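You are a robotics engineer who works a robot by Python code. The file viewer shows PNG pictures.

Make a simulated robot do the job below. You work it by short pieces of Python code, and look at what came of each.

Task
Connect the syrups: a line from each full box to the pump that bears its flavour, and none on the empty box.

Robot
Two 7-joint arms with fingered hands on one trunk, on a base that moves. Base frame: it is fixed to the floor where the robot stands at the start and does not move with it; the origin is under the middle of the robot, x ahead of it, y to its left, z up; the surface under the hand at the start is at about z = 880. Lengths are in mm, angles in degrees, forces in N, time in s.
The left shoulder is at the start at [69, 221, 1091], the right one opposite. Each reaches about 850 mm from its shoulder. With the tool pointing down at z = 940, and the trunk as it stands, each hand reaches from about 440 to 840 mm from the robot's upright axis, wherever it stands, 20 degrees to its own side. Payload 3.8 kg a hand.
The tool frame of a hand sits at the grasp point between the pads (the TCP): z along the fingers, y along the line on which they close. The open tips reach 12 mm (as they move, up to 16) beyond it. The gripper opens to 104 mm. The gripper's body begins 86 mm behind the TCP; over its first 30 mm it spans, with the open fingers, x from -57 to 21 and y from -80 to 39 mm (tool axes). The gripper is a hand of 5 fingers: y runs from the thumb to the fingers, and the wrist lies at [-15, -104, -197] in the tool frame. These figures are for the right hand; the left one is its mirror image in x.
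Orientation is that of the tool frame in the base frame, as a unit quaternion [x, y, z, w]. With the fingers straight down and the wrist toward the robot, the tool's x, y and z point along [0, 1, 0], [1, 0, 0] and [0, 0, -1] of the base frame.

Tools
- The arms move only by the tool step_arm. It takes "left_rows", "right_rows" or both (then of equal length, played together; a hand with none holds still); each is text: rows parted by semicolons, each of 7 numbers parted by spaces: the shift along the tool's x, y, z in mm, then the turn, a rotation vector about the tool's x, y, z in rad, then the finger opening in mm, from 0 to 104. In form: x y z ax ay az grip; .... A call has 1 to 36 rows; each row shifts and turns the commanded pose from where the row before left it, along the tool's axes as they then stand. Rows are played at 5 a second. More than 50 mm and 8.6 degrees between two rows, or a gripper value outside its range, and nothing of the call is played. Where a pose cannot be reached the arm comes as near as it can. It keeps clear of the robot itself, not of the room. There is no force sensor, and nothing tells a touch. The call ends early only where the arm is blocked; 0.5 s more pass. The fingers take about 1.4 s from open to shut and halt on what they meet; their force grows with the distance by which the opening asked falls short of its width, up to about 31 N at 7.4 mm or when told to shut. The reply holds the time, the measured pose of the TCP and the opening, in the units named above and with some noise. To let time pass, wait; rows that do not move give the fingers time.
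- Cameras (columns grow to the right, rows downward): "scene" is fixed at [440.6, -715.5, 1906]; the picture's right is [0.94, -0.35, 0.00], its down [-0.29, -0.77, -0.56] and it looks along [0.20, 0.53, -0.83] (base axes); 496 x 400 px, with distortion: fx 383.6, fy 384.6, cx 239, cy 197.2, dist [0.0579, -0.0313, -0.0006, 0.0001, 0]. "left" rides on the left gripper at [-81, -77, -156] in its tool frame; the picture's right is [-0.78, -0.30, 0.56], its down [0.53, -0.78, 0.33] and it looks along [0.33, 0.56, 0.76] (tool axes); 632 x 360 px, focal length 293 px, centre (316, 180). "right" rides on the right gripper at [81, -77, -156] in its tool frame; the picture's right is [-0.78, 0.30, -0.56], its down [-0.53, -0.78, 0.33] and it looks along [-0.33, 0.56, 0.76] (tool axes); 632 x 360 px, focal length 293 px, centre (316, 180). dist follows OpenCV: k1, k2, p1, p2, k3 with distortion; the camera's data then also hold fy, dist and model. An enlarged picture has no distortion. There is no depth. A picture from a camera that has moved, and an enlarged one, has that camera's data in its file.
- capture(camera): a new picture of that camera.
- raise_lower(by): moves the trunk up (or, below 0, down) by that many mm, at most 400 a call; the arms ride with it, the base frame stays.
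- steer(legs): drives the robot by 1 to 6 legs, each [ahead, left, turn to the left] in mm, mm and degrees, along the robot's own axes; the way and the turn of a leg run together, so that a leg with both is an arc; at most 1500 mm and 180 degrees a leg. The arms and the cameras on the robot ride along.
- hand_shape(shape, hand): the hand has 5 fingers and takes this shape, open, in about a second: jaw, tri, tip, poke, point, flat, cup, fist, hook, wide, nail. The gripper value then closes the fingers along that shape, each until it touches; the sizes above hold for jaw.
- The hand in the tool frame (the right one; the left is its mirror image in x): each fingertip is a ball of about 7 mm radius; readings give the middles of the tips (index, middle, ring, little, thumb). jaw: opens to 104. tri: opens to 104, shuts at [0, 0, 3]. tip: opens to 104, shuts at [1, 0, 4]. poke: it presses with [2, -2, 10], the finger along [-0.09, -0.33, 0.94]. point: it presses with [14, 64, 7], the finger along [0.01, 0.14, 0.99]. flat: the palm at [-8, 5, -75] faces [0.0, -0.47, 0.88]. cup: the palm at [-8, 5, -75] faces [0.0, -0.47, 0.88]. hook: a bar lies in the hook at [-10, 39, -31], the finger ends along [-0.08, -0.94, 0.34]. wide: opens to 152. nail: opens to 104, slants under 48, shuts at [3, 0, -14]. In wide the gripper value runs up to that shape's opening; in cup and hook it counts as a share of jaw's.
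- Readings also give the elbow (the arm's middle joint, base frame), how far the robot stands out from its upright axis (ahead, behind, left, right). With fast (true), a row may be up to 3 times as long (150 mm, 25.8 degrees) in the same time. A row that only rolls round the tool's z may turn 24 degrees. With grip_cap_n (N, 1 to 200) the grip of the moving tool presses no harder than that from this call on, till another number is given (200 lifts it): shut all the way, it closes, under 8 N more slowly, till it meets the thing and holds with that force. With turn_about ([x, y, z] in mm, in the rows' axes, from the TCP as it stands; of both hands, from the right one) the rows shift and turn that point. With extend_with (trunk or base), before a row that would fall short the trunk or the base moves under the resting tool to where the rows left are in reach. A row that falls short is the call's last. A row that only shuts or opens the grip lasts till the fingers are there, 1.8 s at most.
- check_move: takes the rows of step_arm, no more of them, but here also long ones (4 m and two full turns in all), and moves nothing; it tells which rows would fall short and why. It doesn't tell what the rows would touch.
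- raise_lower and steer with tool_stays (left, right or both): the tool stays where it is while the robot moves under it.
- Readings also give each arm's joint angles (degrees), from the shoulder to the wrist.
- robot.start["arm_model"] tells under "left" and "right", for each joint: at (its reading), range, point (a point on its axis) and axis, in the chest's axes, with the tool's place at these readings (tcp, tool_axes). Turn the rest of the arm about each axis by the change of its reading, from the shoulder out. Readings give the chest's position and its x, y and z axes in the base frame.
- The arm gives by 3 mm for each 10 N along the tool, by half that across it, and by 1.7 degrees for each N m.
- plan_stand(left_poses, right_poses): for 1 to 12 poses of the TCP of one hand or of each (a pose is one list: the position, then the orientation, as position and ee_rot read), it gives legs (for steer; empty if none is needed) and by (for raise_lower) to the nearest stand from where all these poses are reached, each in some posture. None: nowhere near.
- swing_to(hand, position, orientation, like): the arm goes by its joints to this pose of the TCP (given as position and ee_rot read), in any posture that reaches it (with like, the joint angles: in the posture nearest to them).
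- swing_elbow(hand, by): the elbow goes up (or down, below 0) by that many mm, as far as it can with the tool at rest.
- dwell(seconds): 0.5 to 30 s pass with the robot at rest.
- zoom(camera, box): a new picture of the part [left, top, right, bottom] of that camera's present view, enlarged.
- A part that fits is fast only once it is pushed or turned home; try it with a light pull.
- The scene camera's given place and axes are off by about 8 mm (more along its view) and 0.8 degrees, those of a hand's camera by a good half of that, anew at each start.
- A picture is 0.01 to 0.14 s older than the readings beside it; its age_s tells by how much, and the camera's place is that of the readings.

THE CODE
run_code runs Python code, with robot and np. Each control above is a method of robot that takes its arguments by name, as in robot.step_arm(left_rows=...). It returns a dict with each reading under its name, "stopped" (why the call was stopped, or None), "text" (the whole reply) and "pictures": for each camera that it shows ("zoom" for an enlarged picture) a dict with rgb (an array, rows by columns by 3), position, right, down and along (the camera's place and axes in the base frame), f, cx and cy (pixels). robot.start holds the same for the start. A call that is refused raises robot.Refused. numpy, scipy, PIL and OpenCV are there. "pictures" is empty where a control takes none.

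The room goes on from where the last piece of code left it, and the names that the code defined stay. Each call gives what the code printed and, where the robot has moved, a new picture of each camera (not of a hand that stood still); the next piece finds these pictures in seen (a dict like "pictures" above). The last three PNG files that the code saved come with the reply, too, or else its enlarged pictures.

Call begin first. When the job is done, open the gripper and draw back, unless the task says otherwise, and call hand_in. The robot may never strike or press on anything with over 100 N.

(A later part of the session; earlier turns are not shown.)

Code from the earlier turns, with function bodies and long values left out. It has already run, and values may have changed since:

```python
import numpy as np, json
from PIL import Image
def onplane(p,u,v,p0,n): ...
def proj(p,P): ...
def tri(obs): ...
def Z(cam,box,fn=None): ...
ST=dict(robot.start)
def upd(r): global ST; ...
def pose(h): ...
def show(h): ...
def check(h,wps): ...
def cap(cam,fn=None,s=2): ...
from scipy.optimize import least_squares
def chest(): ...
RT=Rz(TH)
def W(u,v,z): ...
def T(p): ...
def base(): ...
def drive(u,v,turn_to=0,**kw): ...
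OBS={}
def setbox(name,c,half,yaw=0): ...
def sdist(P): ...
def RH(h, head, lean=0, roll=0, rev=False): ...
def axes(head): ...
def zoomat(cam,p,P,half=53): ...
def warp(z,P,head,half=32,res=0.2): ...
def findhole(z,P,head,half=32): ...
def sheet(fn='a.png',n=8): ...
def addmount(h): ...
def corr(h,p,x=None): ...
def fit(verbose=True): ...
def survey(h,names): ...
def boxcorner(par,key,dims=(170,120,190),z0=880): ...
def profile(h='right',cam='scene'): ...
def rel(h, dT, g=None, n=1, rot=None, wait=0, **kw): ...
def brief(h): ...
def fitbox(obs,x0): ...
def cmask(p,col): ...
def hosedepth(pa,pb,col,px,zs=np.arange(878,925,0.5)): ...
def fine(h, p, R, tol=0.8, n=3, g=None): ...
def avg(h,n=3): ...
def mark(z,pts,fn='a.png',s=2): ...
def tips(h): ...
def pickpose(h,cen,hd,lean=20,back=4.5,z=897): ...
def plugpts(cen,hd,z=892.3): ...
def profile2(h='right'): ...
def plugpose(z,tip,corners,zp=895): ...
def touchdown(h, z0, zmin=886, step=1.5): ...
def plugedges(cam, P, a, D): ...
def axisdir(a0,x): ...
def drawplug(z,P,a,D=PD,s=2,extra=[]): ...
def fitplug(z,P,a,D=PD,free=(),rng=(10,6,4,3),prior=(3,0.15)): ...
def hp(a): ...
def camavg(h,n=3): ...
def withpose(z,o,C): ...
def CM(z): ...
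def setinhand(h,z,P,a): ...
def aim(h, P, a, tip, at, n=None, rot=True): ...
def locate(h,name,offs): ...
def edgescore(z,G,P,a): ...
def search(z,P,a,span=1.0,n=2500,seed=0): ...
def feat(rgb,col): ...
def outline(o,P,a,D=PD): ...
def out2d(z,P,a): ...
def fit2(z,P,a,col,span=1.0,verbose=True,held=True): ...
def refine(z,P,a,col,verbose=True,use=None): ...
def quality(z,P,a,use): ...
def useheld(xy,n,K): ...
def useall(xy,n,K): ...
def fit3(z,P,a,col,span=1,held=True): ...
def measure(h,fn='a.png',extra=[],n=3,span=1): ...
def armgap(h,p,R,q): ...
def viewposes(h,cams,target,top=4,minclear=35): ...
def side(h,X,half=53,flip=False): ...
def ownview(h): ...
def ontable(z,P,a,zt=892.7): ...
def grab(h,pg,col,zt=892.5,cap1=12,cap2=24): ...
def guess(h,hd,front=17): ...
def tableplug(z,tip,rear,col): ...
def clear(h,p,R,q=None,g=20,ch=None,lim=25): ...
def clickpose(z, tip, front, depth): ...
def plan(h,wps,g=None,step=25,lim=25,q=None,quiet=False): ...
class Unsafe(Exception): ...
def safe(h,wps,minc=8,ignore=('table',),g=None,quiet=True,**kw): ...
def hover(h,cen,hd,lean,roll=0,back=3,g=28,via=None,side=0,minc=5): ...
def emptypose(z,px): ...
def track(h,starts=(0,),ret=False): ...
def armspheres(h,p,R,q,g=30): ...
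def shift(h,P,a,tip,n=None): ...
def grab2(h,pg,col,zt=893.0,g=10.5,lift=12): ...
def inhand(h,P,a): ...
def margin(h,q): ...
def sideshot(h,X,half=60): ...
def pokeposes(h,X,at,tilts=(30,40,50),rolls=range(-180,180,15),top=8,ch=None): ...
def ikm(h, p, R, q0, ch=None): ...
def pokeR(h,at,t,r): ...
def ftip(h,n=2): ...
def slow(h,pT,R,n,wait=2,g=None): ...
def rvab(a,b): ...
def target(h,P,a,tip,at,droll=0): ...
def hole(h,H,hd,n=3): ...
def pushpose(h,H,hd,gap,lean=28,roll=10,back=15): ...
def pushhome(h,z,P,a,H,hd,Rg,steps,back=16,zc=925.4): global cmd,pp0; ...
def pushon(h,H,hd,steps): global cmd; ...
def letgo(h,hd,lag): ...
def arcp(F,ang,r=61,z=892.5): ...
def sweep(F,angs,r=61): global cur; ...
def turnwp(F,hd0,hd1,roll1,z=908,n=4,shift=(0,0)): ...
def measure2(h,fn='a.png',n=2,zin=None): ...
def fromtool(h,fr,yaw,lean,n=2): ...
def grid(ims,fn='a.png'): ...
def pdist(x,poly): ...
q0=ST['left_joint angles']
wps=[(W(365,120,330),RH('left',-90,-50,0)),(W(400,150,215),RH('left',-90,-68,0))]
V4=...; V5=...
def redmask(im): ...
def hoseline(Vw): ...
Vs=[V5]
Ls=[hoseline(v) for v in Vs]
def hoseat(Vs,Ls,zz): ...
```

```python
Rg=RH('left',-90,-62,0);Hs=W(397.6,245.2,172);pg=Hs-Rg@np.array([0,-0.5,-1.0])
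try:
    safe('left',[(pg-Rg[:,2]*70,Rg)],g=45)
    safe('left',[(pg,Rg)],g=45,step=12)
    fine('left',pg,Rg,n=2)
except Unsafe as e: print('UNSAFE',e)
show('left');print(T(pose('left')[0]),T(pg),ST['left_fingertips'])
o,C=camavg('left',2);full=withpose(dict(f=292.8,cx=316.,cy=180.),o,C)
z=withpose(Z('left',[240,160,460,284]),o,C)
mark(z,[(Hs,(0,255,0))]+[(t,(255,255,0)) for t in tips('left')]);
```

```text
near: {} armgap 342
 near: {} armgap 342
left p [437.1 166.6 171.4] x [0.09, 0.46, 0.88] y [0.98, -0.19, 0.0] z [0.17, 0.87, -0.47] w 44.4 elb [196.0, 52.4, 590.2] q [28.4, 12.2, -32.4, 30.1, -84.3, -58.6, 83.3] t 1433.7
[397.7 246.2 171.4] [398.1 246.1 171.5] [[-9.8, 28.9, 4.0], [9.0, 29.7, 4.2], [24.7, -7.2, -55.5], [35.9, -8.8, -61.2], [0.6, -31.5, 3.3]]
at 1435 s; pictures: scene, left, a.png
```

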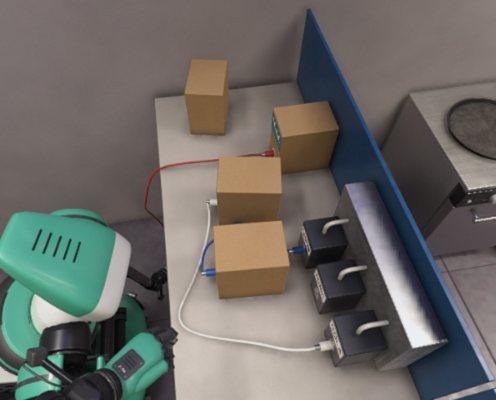

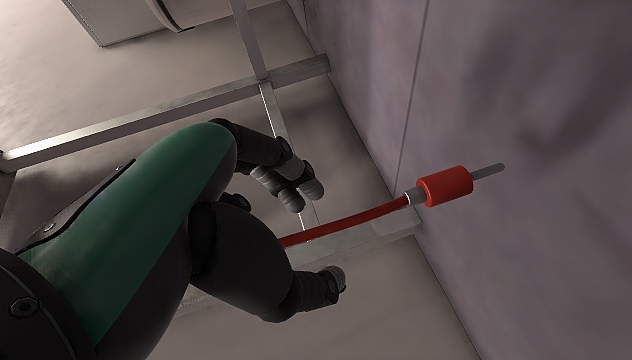

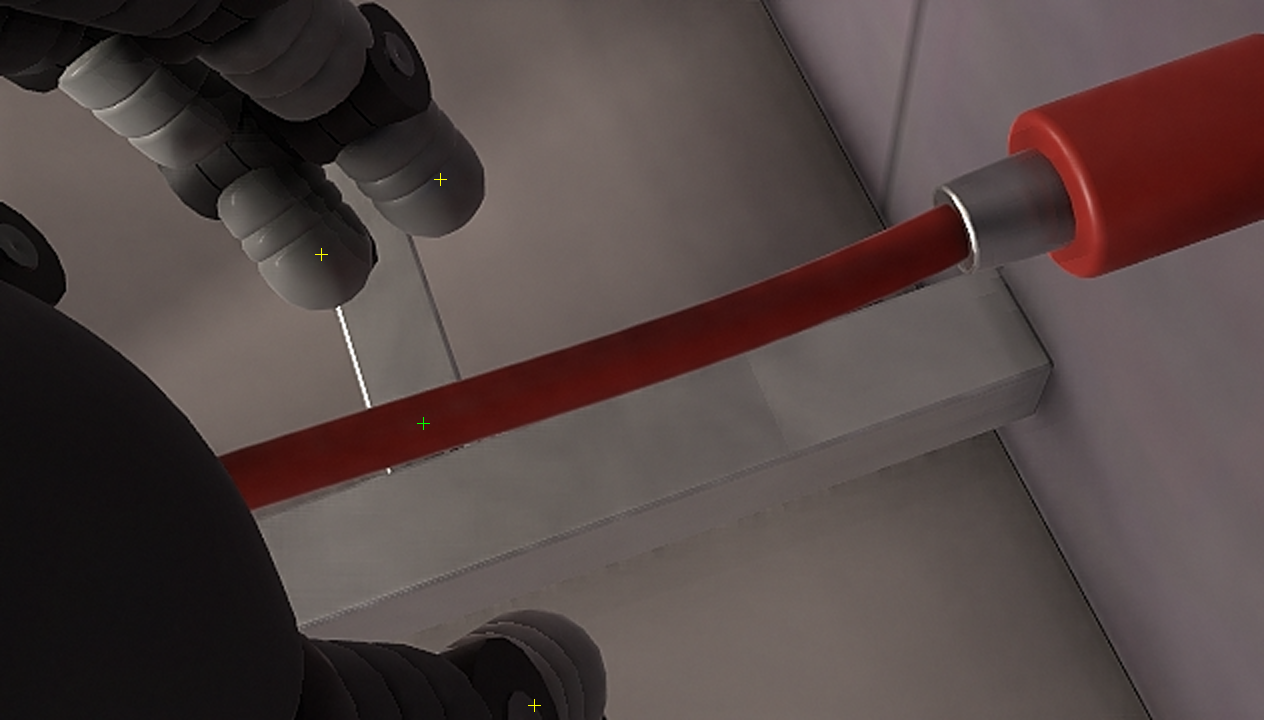

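```python
ims=[]
for g in(26,14,6,0):
    rel('left',[0,0,0],g=g,wait=2);print(g,ST['left_width'],[ST['left_fingertips'][i] for i in(0,1,4)])
    ims.append(Z('left',[240,160,460,284])['rgb'])
Image.fromarray(np.vstack([np.hstack(ims[:2]),np.hstack(ims[2:])])).save('a.png')
```

```text
26 27.1 [[-8.8, 20.1, 4.7], [8.2, 19.5, 4.1], [0.2, -20.6, 3.2]]
14 14.7 [[-8.9, 14.0, 3.9], [9.1, 15.2, 3.5], [1.1, -16.4, 3.1]]
6 5.5 [[-9.1, 8.4, 4.0], [8.6, 8.9, 3.2], [-0.6, -8.5, 1.4]]
0 0.0 [[-10.2, 8.3, 5.0], [8.1, 5.0, 1.8], [-3.1, -6.5, 2.0]]
at 1440 s; pictures: scene, left, a.png
```

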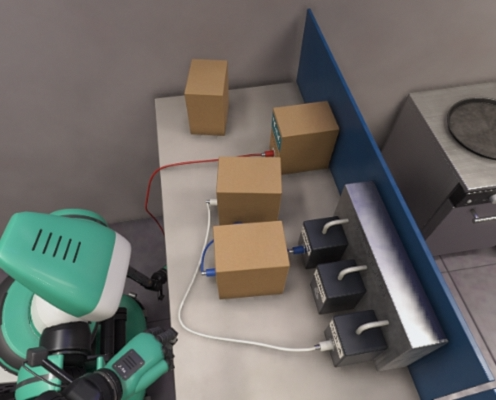

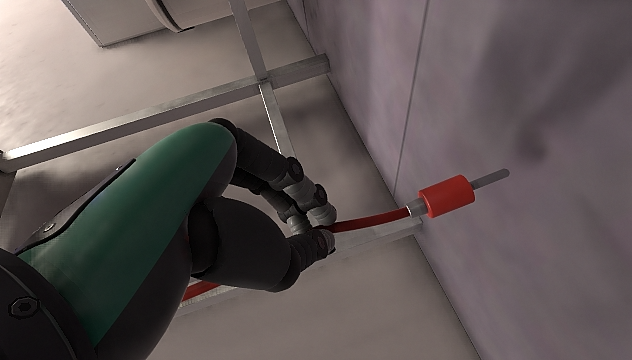

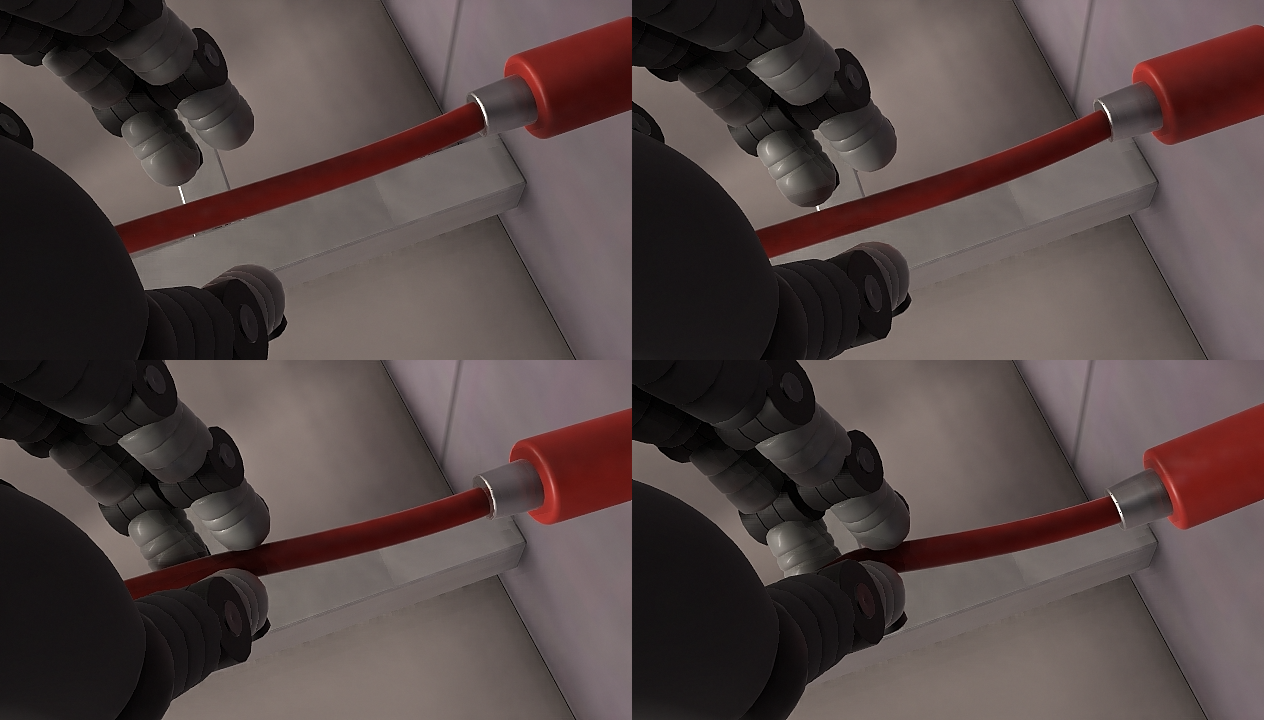

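```python
def gripinfo(h='left'): print('w',ST[h+'_width'],[ST[h+'_fingertips'][i] for i in(0,1,4)],'tcp',T(pose(h)[0]))
slow('left',(385,170,240),RH('left',-90,-48,0),10);gripinfo()
slow('left',(365,100,340),RH('left',-90,-32,0),10);gripinfo()
show('left')
```

```text
w 0.0 [[-9.2, 7.9, 4.5], [8.5, 2.6, 1.5], [-2.0, -8.4, 3.7]] tcp [384.6 168.  240.3]
w 0.0 [[-9.2, 7.9, 4.5], [8.5, 2.6, 1.5], [-2.0, -8.4, 3.7]] tcp [366.   99.9 339.2]
left p [378.3  28.9 339.2] x [0.16, 0.83, 0.53] y [0.98, -0.19, -0.0] z [0.1, 0.52, -0.85] w 0.0 elb [34.1, 151.4, 662.5] q [-12.8, 24.7, -20.1, 117.0, -48.8, -57.8, 43.9] t 1448.3
at 1448 s; pictures: scene, left
```

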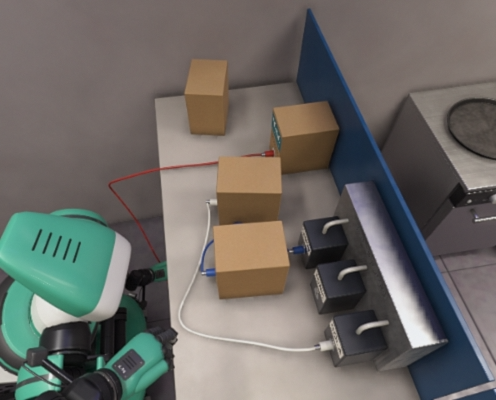

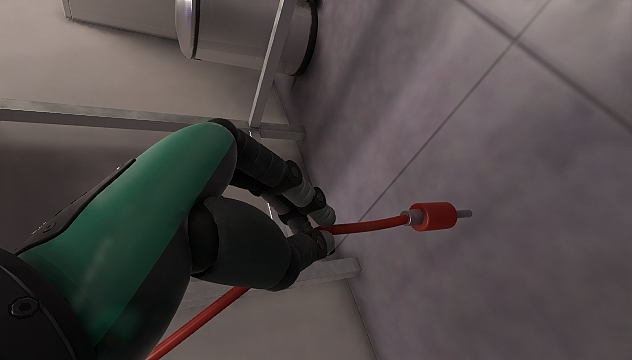

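```python
r=upd(robot.raise_lower(by=130,tool_stays='right'));print(r['stopped']);gripinfo()
A=cap('scene')['rgb']
print('right',T(pose('right')[0]),T(ST['right_elbow']))
drive(20,-350);gripinfo()
print('right',T(pose('right')[0]),T(ST['right_elbow']))
B=cap('scene')['rgb']
Image.fromarray(np.hstack([A,B])).resize((1488,600),Image.LANCZOS).save('a.png')
```

```text
None
w 0.0 [[-9.2, 7.9, 4.5], [8.5, 2.6, 1.5], [-2.0, -8.4, 3.7]] tcp [366.1 101.2 471.4]
right [ 435.  -430.9 1152.3] [ 174.5 -682.5 1084.6]
base (array([  23.6, -355.2]), 0.40000000000000036) None [474.0, 391.0, 336.0, 574.0]
w 0.0 [[-9.2, 7.9, 4.5], [8.5, 2.6, 1.5], [-2.0, -8.4, 3.7]] tcp [369.6 -74.7 472. ]
right [ 441.  -608.1 1151.7] [ 177.2 -859.4 1089.9]
at 1455 s; pictures: scene, right, left, a.png
```

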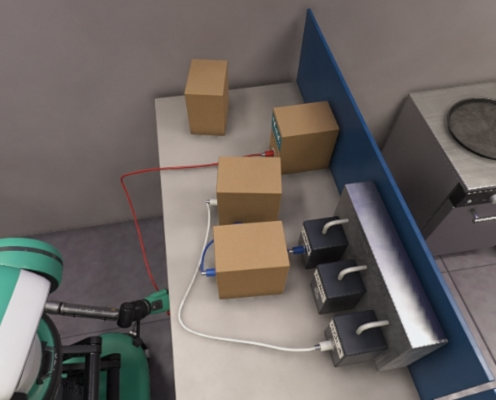

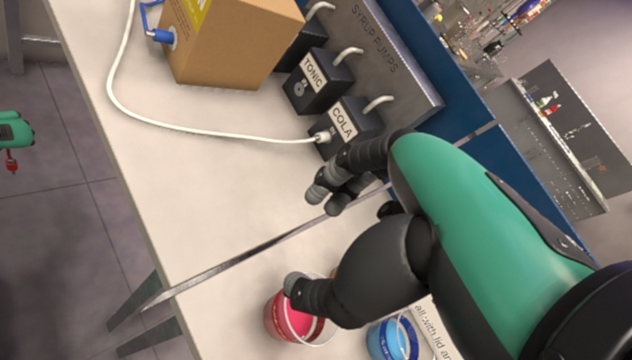

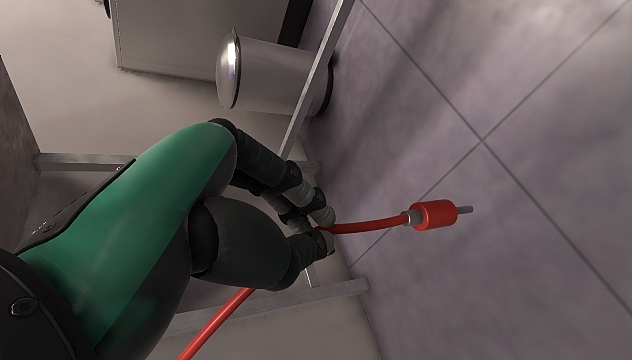

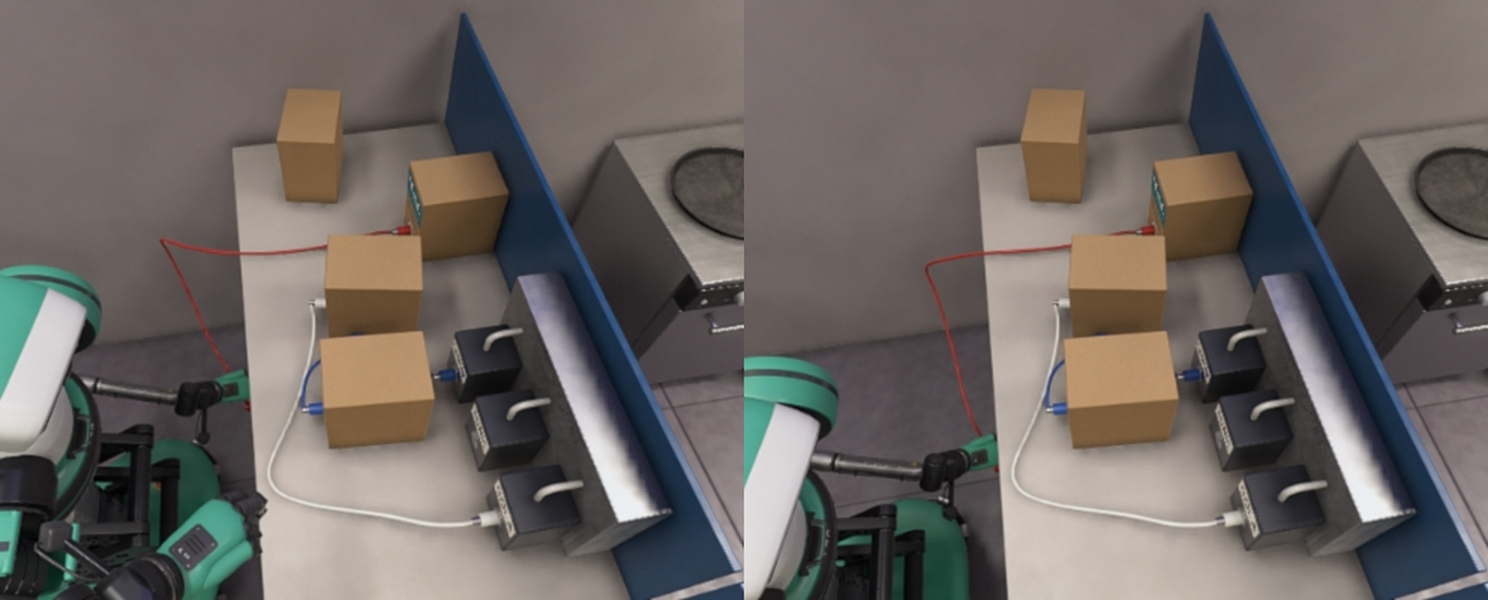

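```python
r=upd(robot.raise_lower(by=140));print(r['stopped']);gripinfo()
A=cap('scene')['rgb']
print('right',T(pose('right')[0]),T(ST['right_elbow']))
drive(-55,-500,tool_stays='left');gripinfo()
print('right',T(pose('right')[0]),T(ST['right_elbow']),T(chest()[0]))
B=cap('scene')['rgb']
Image.fromarray(np.hstack([A,B])).resize((1488,600),Image.LANCZOS).save('a.png')
show('left')
wps=[(W(350,-200,700),RH('left',-90,-20,0)),(W(355,-240,800),RH('left',-90,-10,0)),(W(355,-240,900),RH('left',-90,0,0)),(W(355,-240,1020),RH('left',-90,0,0))]
plan('left',wps,lim=60);print(check('left',wps))
```

```text
None
w 0.0 [[-9.2, 7.9, 4.5], [8.5, 2.6, 1.5], [-2.0, -8.4, 3.7]] tcp [368.1 -72.7 610.7]
right [ 441.3 -605.5 1291.4] [ 192.2 -835.  1206.8]
base (array([ -59.2, -496.4]), 0.20000000000000107) None [475.0, 364.0, 451.0, 558.0]
w 0.0 [[-9.2, 7.9, 4.5], [8.5, 2.6, 1.5], [-2.0, -8.4, 3.7]] tcp [369.9 -71.3 611.4]
right [ 360.6 -747.5 1292.7] [ 112.7 -976.5 1206.9] [ -63.  -493.8 1203.7]
left p [ 349.7 -140.   611.4] x [0.16, 0.83, 0.53] y [0.98, -0.19, 0.0] z [0.1, 0.52, -0.85] w 0.0 elb [-74.1, -198.2, 915.6] q [-3.4, 12.7, 4.6, 79.0, -23.9, -33.9, 6.4] t 1462.3
 wp [ 350. -200.  700.] q [-12.   6.  -1. 109. -16. -55.   3.] e 0.0 elb [ -83. -240.  915.]
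 wp [ 355. -240.  800.] q [ -9.   5.   0. 125.  -5. -73.  -1.] e 0.0 elb [ -67. -246.  911.]
 wp [ 355. -240.  900.] q [  0.   5.   8. 134.   9. -93.  -2.] e 0.0 elb [ -19. -242.  908.]
 wp [ 355. -240. 1020.] q [  20.   20.    6.  138.   22. -115.   12.] e 0.0 elb [  76. -172.  943.]
 near: {'table': (39, ('hand', [-9.0, 38.0, -22.0]), [355.0, -240.0, 800.0])} armgap 342
every row is in reach
left fingertips at the last pose, as now bent (base frame): [[308.0, -313.0, 1015.0], [306.0, -295.0, 1018.0], [302.0, -277.0, 1085.0], [304.0, -266.0, 1090.0], [294.0, -303.0, 1017.0]]
at 1463 s; pictures: scene, right, left, a.png
```

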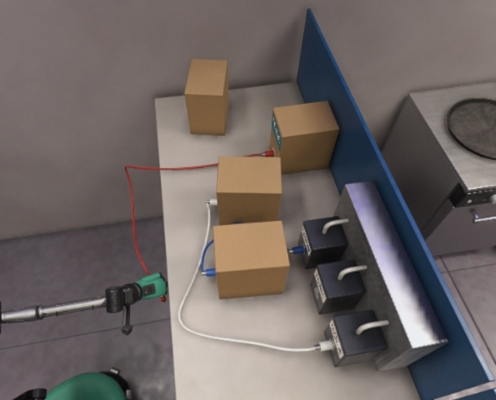

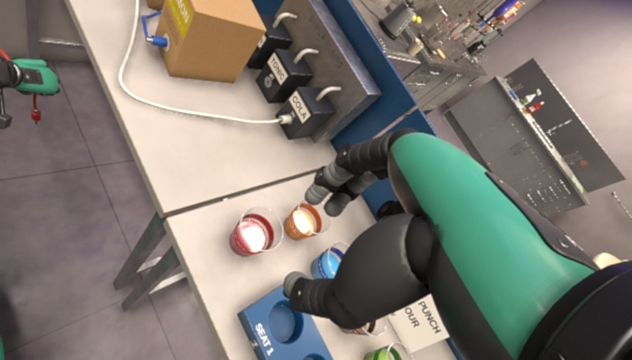

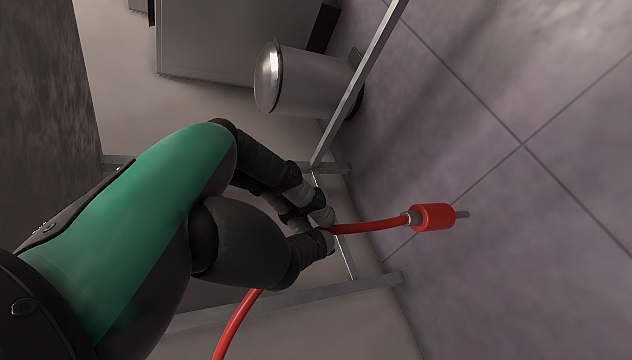

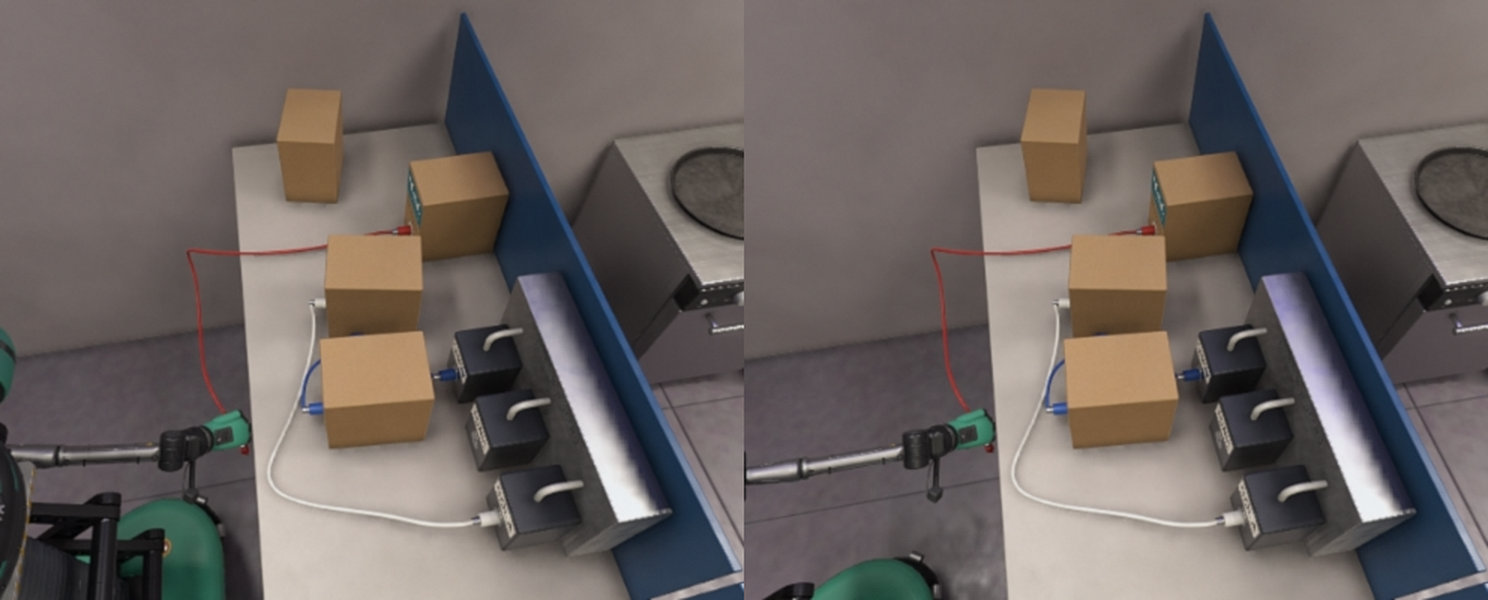

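```python
wps=[(W(350,-200,700),RH('left',-90,-20,0)),(W(355,-260,800),RH('left',-90,-12,0))]
try:
    safe('left',wps,ignore=(),step=15,astep=3);gripinfo()
    A=cap('scene')['rgb']
    r=upd(robot.swing_elbow(hand='left',by=120));print(r['stopped']);show('left')
    wps=[(W(358,-300,900),RH('left',-90,-5,0)),(W(365,-330,1020),RH('left',-90,0,0))]
    safe('left',wps,ignore=(),step=15,astep=3,quiet=False);gripinfo()
except Unsafe as e: print('UNSAFE',e)
B=cap('scene')['rgb']
Image.fromarray(np.hstack([A,B])).resize((1488,600),Image.LANCZOS).save('a.png')
show('left')
```

```text
near: {} armgap 342
w 0.0 [[-9.2, 7.9, 4.5], [8.5, 2.6, 1.5], [-2.0, -8.4, 3.7]] tcp [ 355.8 -261.1  800.3]
None
left p [ 300.2 -323.3  799.9] x [0.19, 0.96, 0.21] y [0.98, -0.19, -0.0] z [0.04, 0.21, -0.98] w 0.0 elb [25.4, -47.4, 1034.7] q [17.2, 57.0, -44.9, 124.7, 9.9, -74.2, 54.7] t 1469.9
 wp [ 358. -300.  900.] q [ 25.  56. -38. 134.  24. -85.  53.] e 0.0 elb [  60.  -42. 1040.]
 wp [ 365. -330. 1020.] q [  42.   47.  -31.  136.   40. -103.   52.] e 0.0 elb [ 122.  -69. 1048.]
 near: {} armgap 310
w 0.0 [[-9.2, 7.9, 4.5], [8.5, 2.6, 1.5], [-2.0, -8.4, 3.7]] tcp [ 363.2 -330.1 1021. ]
left p [ 294.2 -392.8 1021. ] x [0.19, 0.98, 0.0] y [0.98, -0.19, 0.0] z [0.0, 0.0, -1.0] w 0.0 elb [107.2, -92.8, 1047.8] q [41.2, 47.1, -30.7, 136.8, 39.7, -103.7, 52.6] t 1474.0
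at 1474 s; pictures: scene, left, a.png
```

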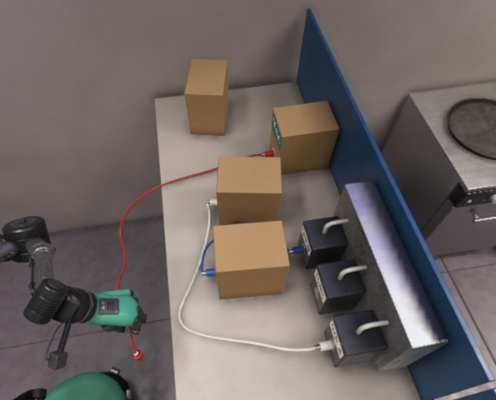

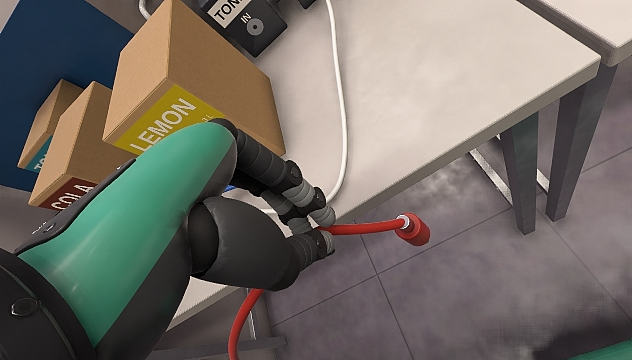

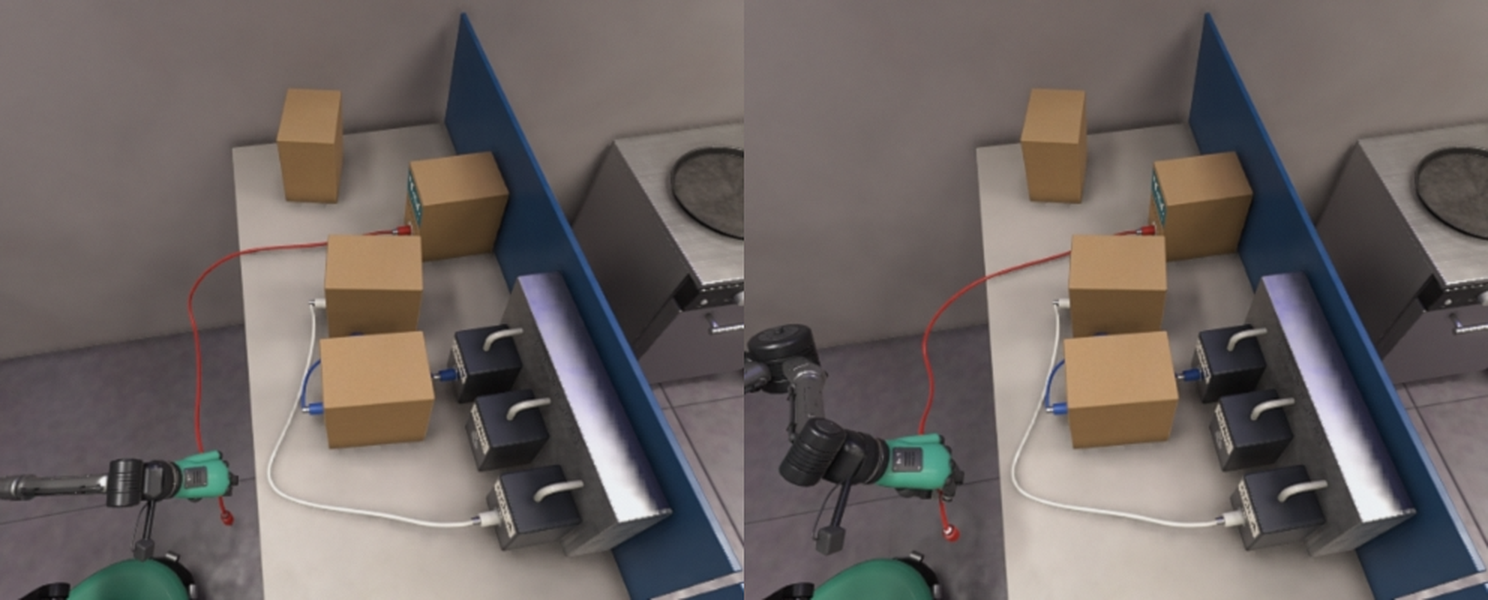

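```python
drive(70,-590);gripinfo()
print('right',T(pose('right')[0]),T(ST['right_elbow']),T(chest()[0]))
cap('scene','a.png');
```

```text
base (array([  71.4, -592.2]), 0.0) None [473.0, 362.0, 500.0, 558.0]
w 0.0 [[-9.2, 7.9, 4.5], [8.5, 2.6, 1.5], [-2.0, -8.4, 3.7]] tcp [ 492.8 -427.3 1020.3]
right [ 488.2 -845.2 1292.9] [  239.6 -1073.5  1209.8] [  65.6 -591.9 1204.3]
at 1478 s; pictures: scene, right, left, a.png
```

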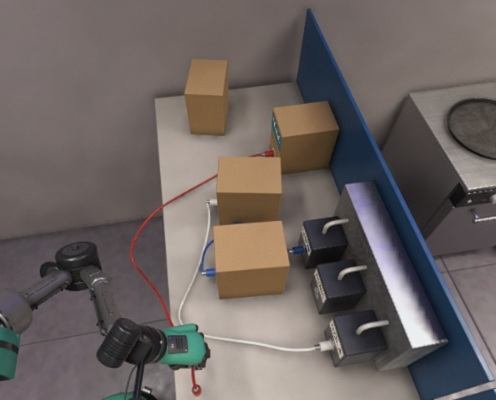

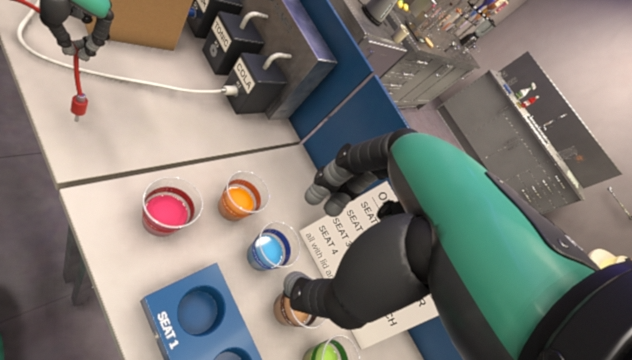

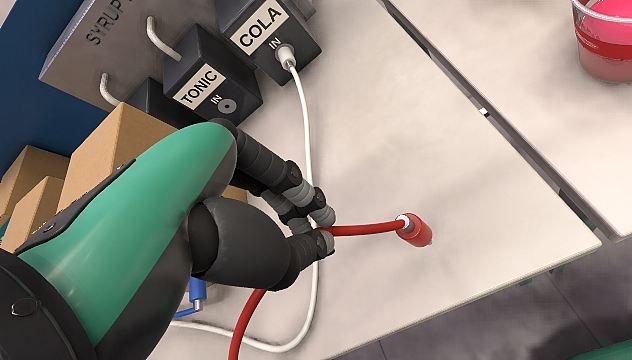

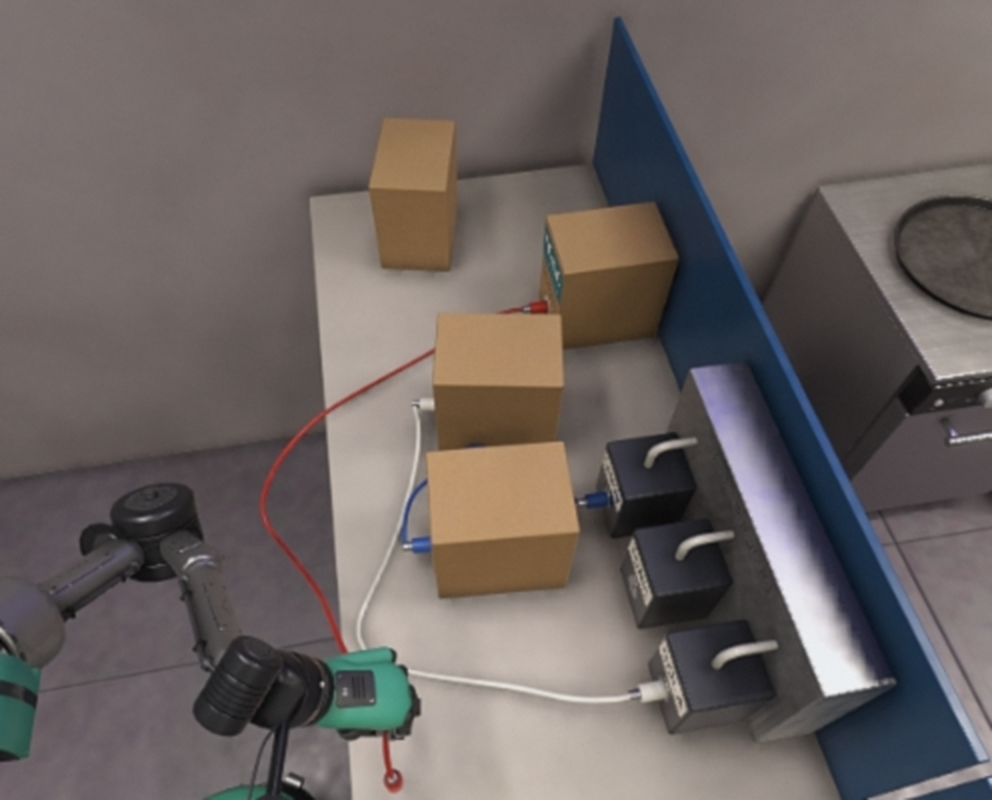

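```python
wps=[(W(570,-460,1020),RH('left',-70,10,0)),(W(660,-470,1010),RH('left',-40,20,0))]
try:
    safe('left',wps,step=12,astep=3,quiet=False);gripinfo()
except Unsafe as e: print('UNSAFE',e)
upd(robot.dwell(seconds=1))
cap('scene','a.png');show('left')
```

```text
wp [ 570. -460. 1020.] q [  48.   34.  -36.  121.   27. -105.   67.] e 0.0 elb [ 296. -224. 1032.]
 wp [ 660. -470. 1010.] q [  54.   20.  -40.  100.    9. -105.   90.] e 0.0 elb [ 331. -288. 1033.]
 near: {} armgap 266
w 0.0 [[-9.2, 7.9, 4.5], [8.5, 2.6, 1.5], [-1.5, -8.1, 3.3]] tcp [ 658.9 -469.5 1008. ]
left p [ 557.9 -585.2 1008. ] x [-0.59, 0.73, -0.34] y [0.78, 0.63, -0.0] z [0.21, -0.27, -0.94] w 0.0 elb [272.9, -342.9, 1034.8] q [53.2, 20.6, -40.2, 101.0, 9.3, -105.6, 90.3] t 1484.5
at 1484 s; pictures: scene, left, a.png
```

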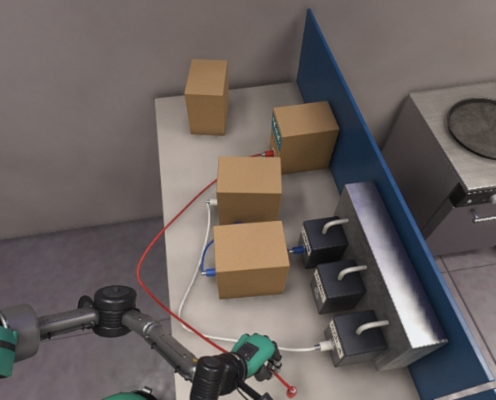

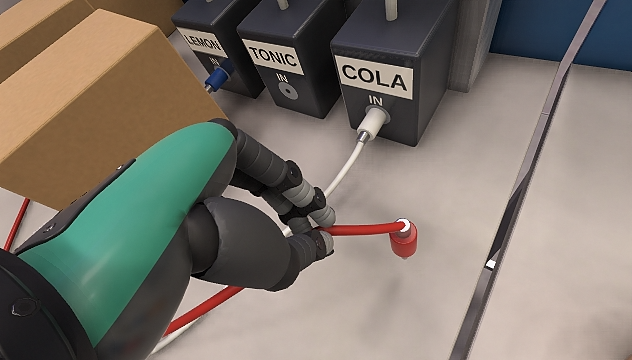

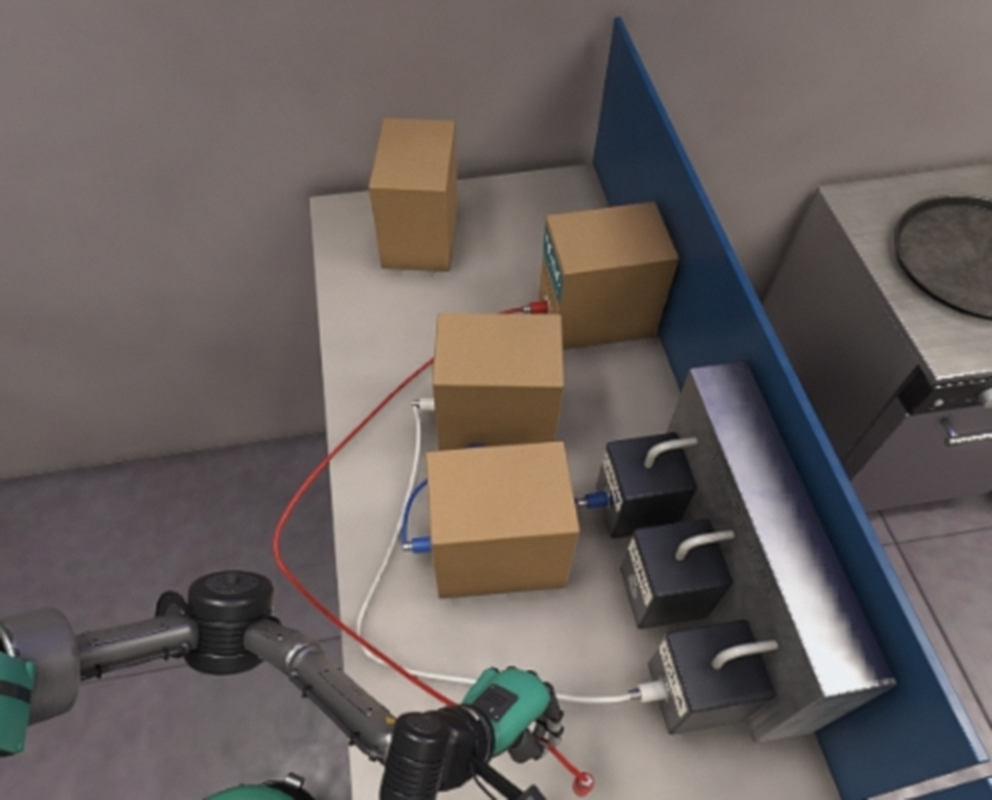

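```python
L=corr('left',cap('left'));Rr=corr('right',cap('right'))
m=redmask(Rr['rgb']);
X0=W(712,-512,965)
zl=corr('left',zoomat('left',L,X0,70));zr=corr('right',zoomat('right',Rr,X0,90))
print(proj(Rr,X0))
Image.fromarray(np.vstack([zl['rgb'],zr['rgb']])).resize((948,1080)).save('a.png')
Image.fromarray(Rr['rgb']).save('b.png')
```

```text
[215.9 110.8]
at 1486 s; pictures: a.png, b.png
```

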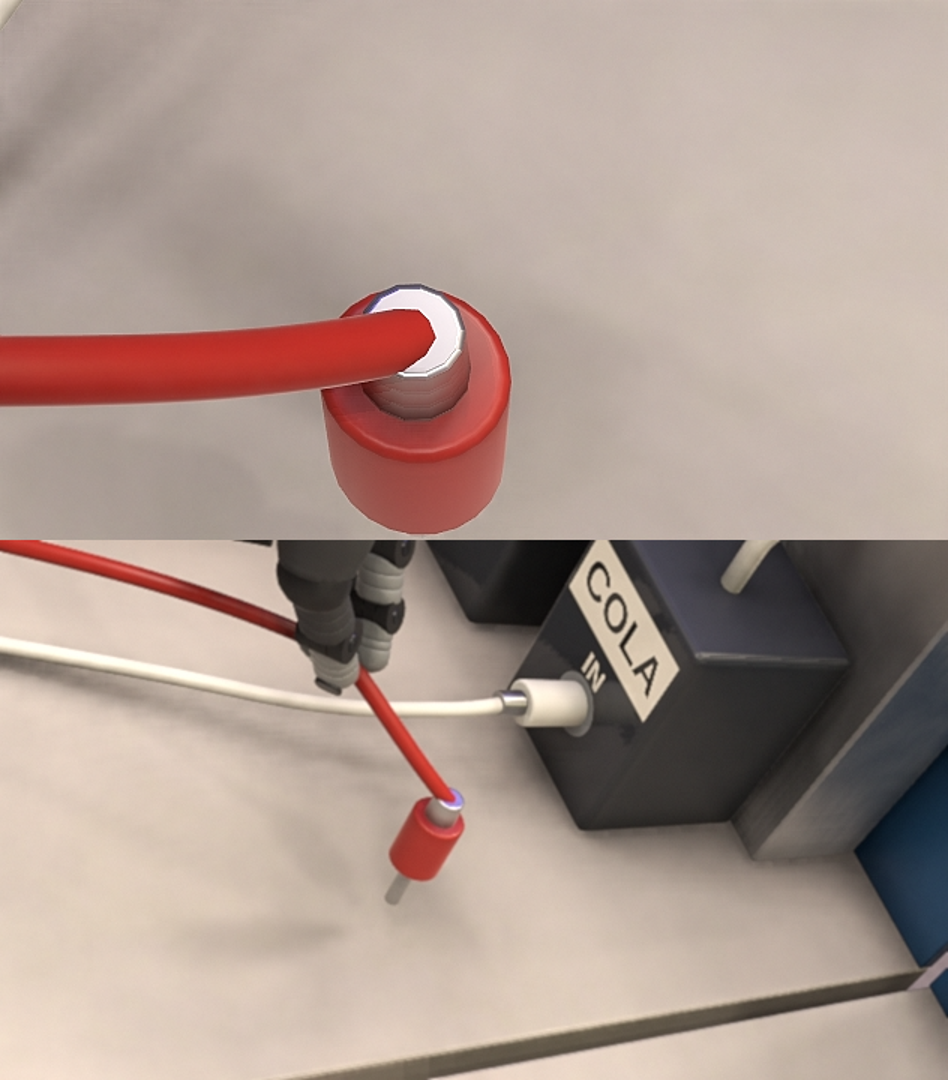

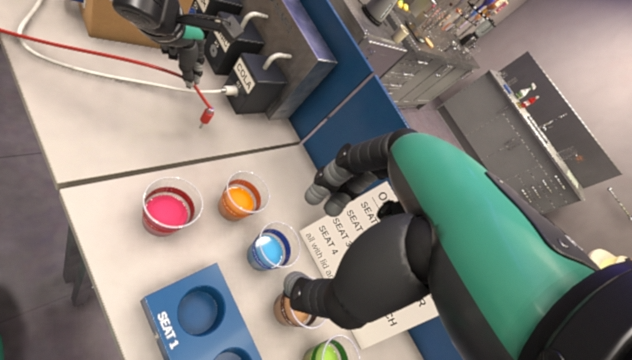

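```python
F,e=tri([(zl,277,220),(zr,299,173)]);print('ferrule',T(F),e,'rel',T(F-pose('left')[0]))
print('tip',T(onplane(zr,261,240,F,RT@np.array([0.,1,0]))))
q0=ST['left_joint angles'];c,Cc=chest()
for dbase in([0,0,0],[50,0,0],[50,0,-40]):
  ch=(c+RT@np.array(dbase,float),Cc)
  for (cen,hd) in[((765,-510),-40),((765,-500),-20),((750,-490),0)]:
    p,R=pickpose('left',cen,hd,lean=9,back=3,z=893.5);q,e=ikm('left',p,R,q0,ch);print(dbase,cen,hd,q.round(),round(e,1),margin('left',q),clear('left',p,R,q,g=28,ch=ch,lim=30).keys())
  p,R=pickpose('left',(806,-293.6),0,lean=9,back=3,z=928);q,e=ikm('left',p,R,q0,ch);print(' insert',q.round(),round(e,1),margin('left',q),clear('left',p,R,q,g=14,ch=ch,lim=30))
```

```text
ferrule [ 700.8 -509.6  969.1] [0.6, 0.6] rel [ 42.3 -40.5 -38.9]
tip [ 700.9 -509.6  900.2]
[0, 0, 0] (765, -510) -40 [ 69.   1. -54.  45.  11. -82.  89.] 0.0 (23, 2) dict_keys(['table', 'pcola'])
[0, 0, 0] (765, -500) -20 [ 81. -12. -68.  15.  24. -80. 105.] 1.2 (10, 2) dict_keys(['table'])
[0, 0, 0] (750, -490) 0 [ 80. -15. -54.  11.  11. -89. 119.] 15.0 (7, 2) dict_keys(['table'])
 insert [ 84.   3. -56.  11.  17. -78. 104.] 22.6 (9, 4) {'lemon': (-5, ('hand', [35.0, 15.0, -85.0])), 'ptonic': (3, ('hand', [-9.0, 13.0, 4.0]))}
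[50, 0, 0] (765, -510) -40 [ 61.   9. -54.  67.   9. -93.  92.] 0.0 (22, 6) dict_keys(['table', 'pcola'])
[50, 0, 0] (765, -500) -20 [ 72.   6. -70.  55.  24. -98. 115.] 0.1 (16, 6) dict_keys(['table'])
[50, 0, 0] (750, -490) 0 [  77.    0.  -76.   43.   34. -104.  131.] 0.1 (10, 6) dict_keys(['table'])
 insert [ 75.  13. -51.  38.  13. -95. 106.] 0.0 (19, 6) {'lemon': (-5, ('hand', [35.0, 15.0, -85.0])), 'ptonic': (3, ('hand', [-9.0, 13.0, 4.0]))}
[50, 0, -40] (765, -510) -40 [ 69.  13. -62.  70.  20. -95.  96.] 0.0 (19, 6) dict_keys(['table', 'pcola'])
[50, 0, -40] (765, -500) -20 [ 81.   9. -80.  58.  38. -99. 118.] 0.1 (15, 6) dict_keys(['table'])
[50, 0, -40] (750, -490) 0 [  78.    1.  -68.   47.   28. -110.  128.] 0.1 (4, 6) dict_keys(['table'])
 insert [ 83.  18. -69.  41.  32. -98. 110.] 0.0 (17, 6) {'lemon': (-5, ('hand', [35.0, 15.0, -85.0])), 'ptonic': (3, ('hand', [-9.0, 13.0, 4.0]))}
at 1486 s; pictures: none, as the robot has not moved
```

```python
drive(118,-560,tool_stays='left');gripinfo()
R=RH('left',-40,20,0);d=np.array([np.cos(np.radians(-40)),np.sin(np.radians(-40))])
tip=np.array([780,-540.]);p0=tip-np.array([42.3,-40.5])
slow('left',(p0[0],p0[1],1008),R,14,wait=5);gripinfo()
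ims=[]
for back,zz in[(4,990),(25,982),(48,962)]:
    slow('left',(*(p0-d*back),zz),R,6,wait=2);gripinfo()
    Rr=corr('right',cap('right'));ims.append(zoomat('right',Rr,W(740,-510,930),90)['rgb'])
ims.append(cap('left')['rgb'])
Image.fromarray(np.vstack([np.hstack(ims[:2]),np.hstack(ims[2:])])).save('a.png')
```

```text
base (array([ 119.1, -565.2]), 0.09999999999999964) None [569.0, 360.0, 364.0, 558.0]
w 0.0 [[-9.2, 7.9, 4.5], [8.5, 2.6, 1.5], [-1.5, -8.1, 3.3]] tcp [ 658.6 -469.4 1008.1]
w 0.0 [[-9.2, 7.9, 4.5], [8.5, 2.6, 1.5], [-1.5, -8.1, 3.3]] tcp [ 738.  -500.4 1009.6]
w 0.0 [[-9.2, 7.9, 4.5], [8.5, 2.6, 1.5], [-1.5, -8.1, 3.3]] tcp [ 735.3 -496.6  989.7]
w 0.0 [[-9.2, 7.9, 4.5], [8.5, 2.6, 1.5], [-1.5, -8.1, 3.3]] tcp [ 718.8 -482.8  981.8]
w 0.0 [[-9.2, 7.9, 4.5], [8.5, 2.6, 1.5], [-1.5, -8.1, 3.3]] tcp [ 700.9 -468.7  961.2]
at 1498 s; pictures: scene, right, left, a.png
```

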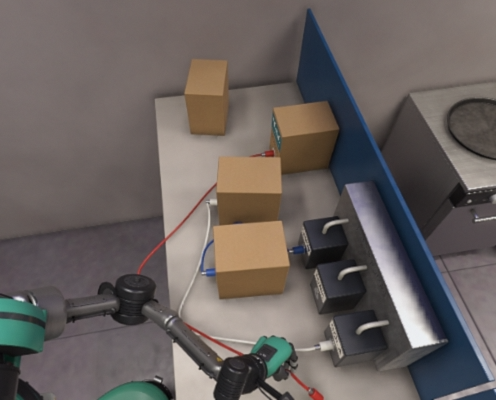

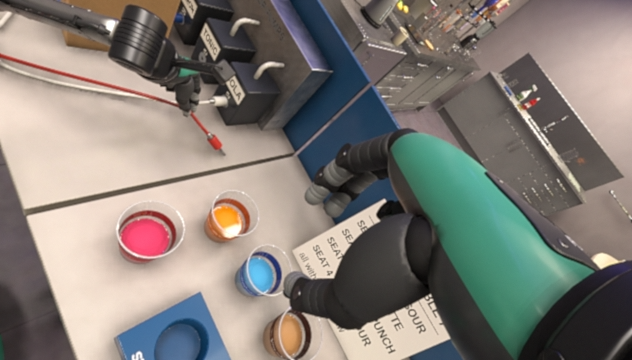

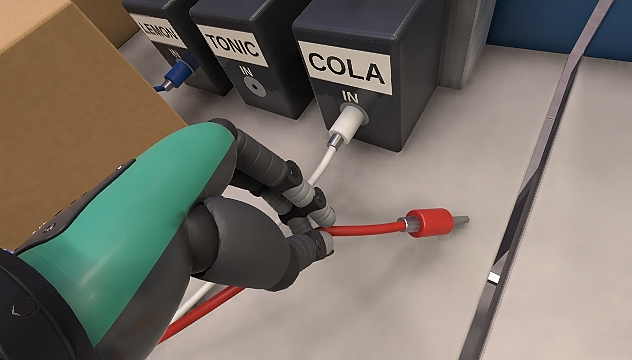

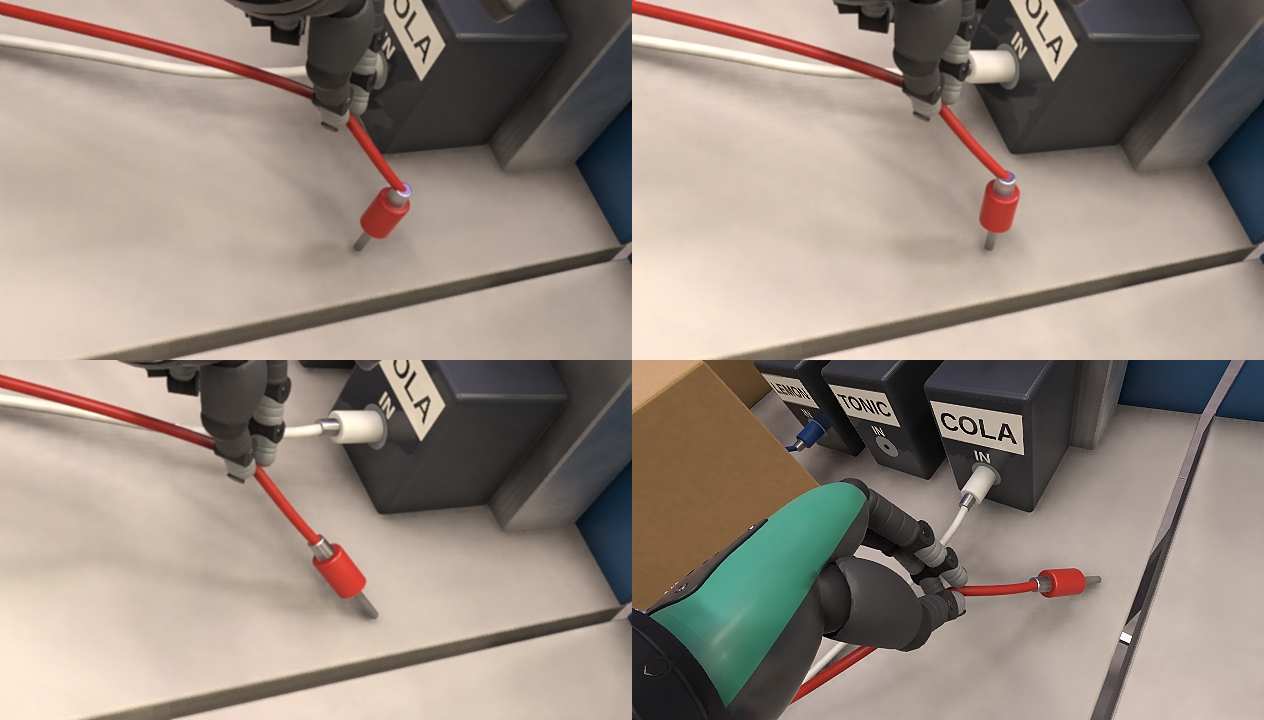

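```python
for back,zz in[(60,935),(66,912)]:
    slow('left',(*(p0-d*back+np.array([0,-3])),zz),R,6,wait=2);gripinfo()
Rr=corr('right',cap('right'));zr=zoomat('right',Rr,W(720,-490,900),110)
Image.fromarray(zr['rgb']).resize((1264,720)).save('a.png')
cap('scene','b.png');
```

```text
w 0.0 [[-9.2, 7.9, 4.5], [8.5, 2.6, 1.5], [-1.5, -8.1, 3.3]] tcp [ 691.  -464.5  933.1]
w 0.0 [[-9.2, 7.9, 4.5], [8.5, 2.6, 1.5], [-1.5, -8.1, 3.3]] tcp [ 688.6 -461.3  914.8]
at 1501 s; pictures: scene, left, a.png, b.png
```

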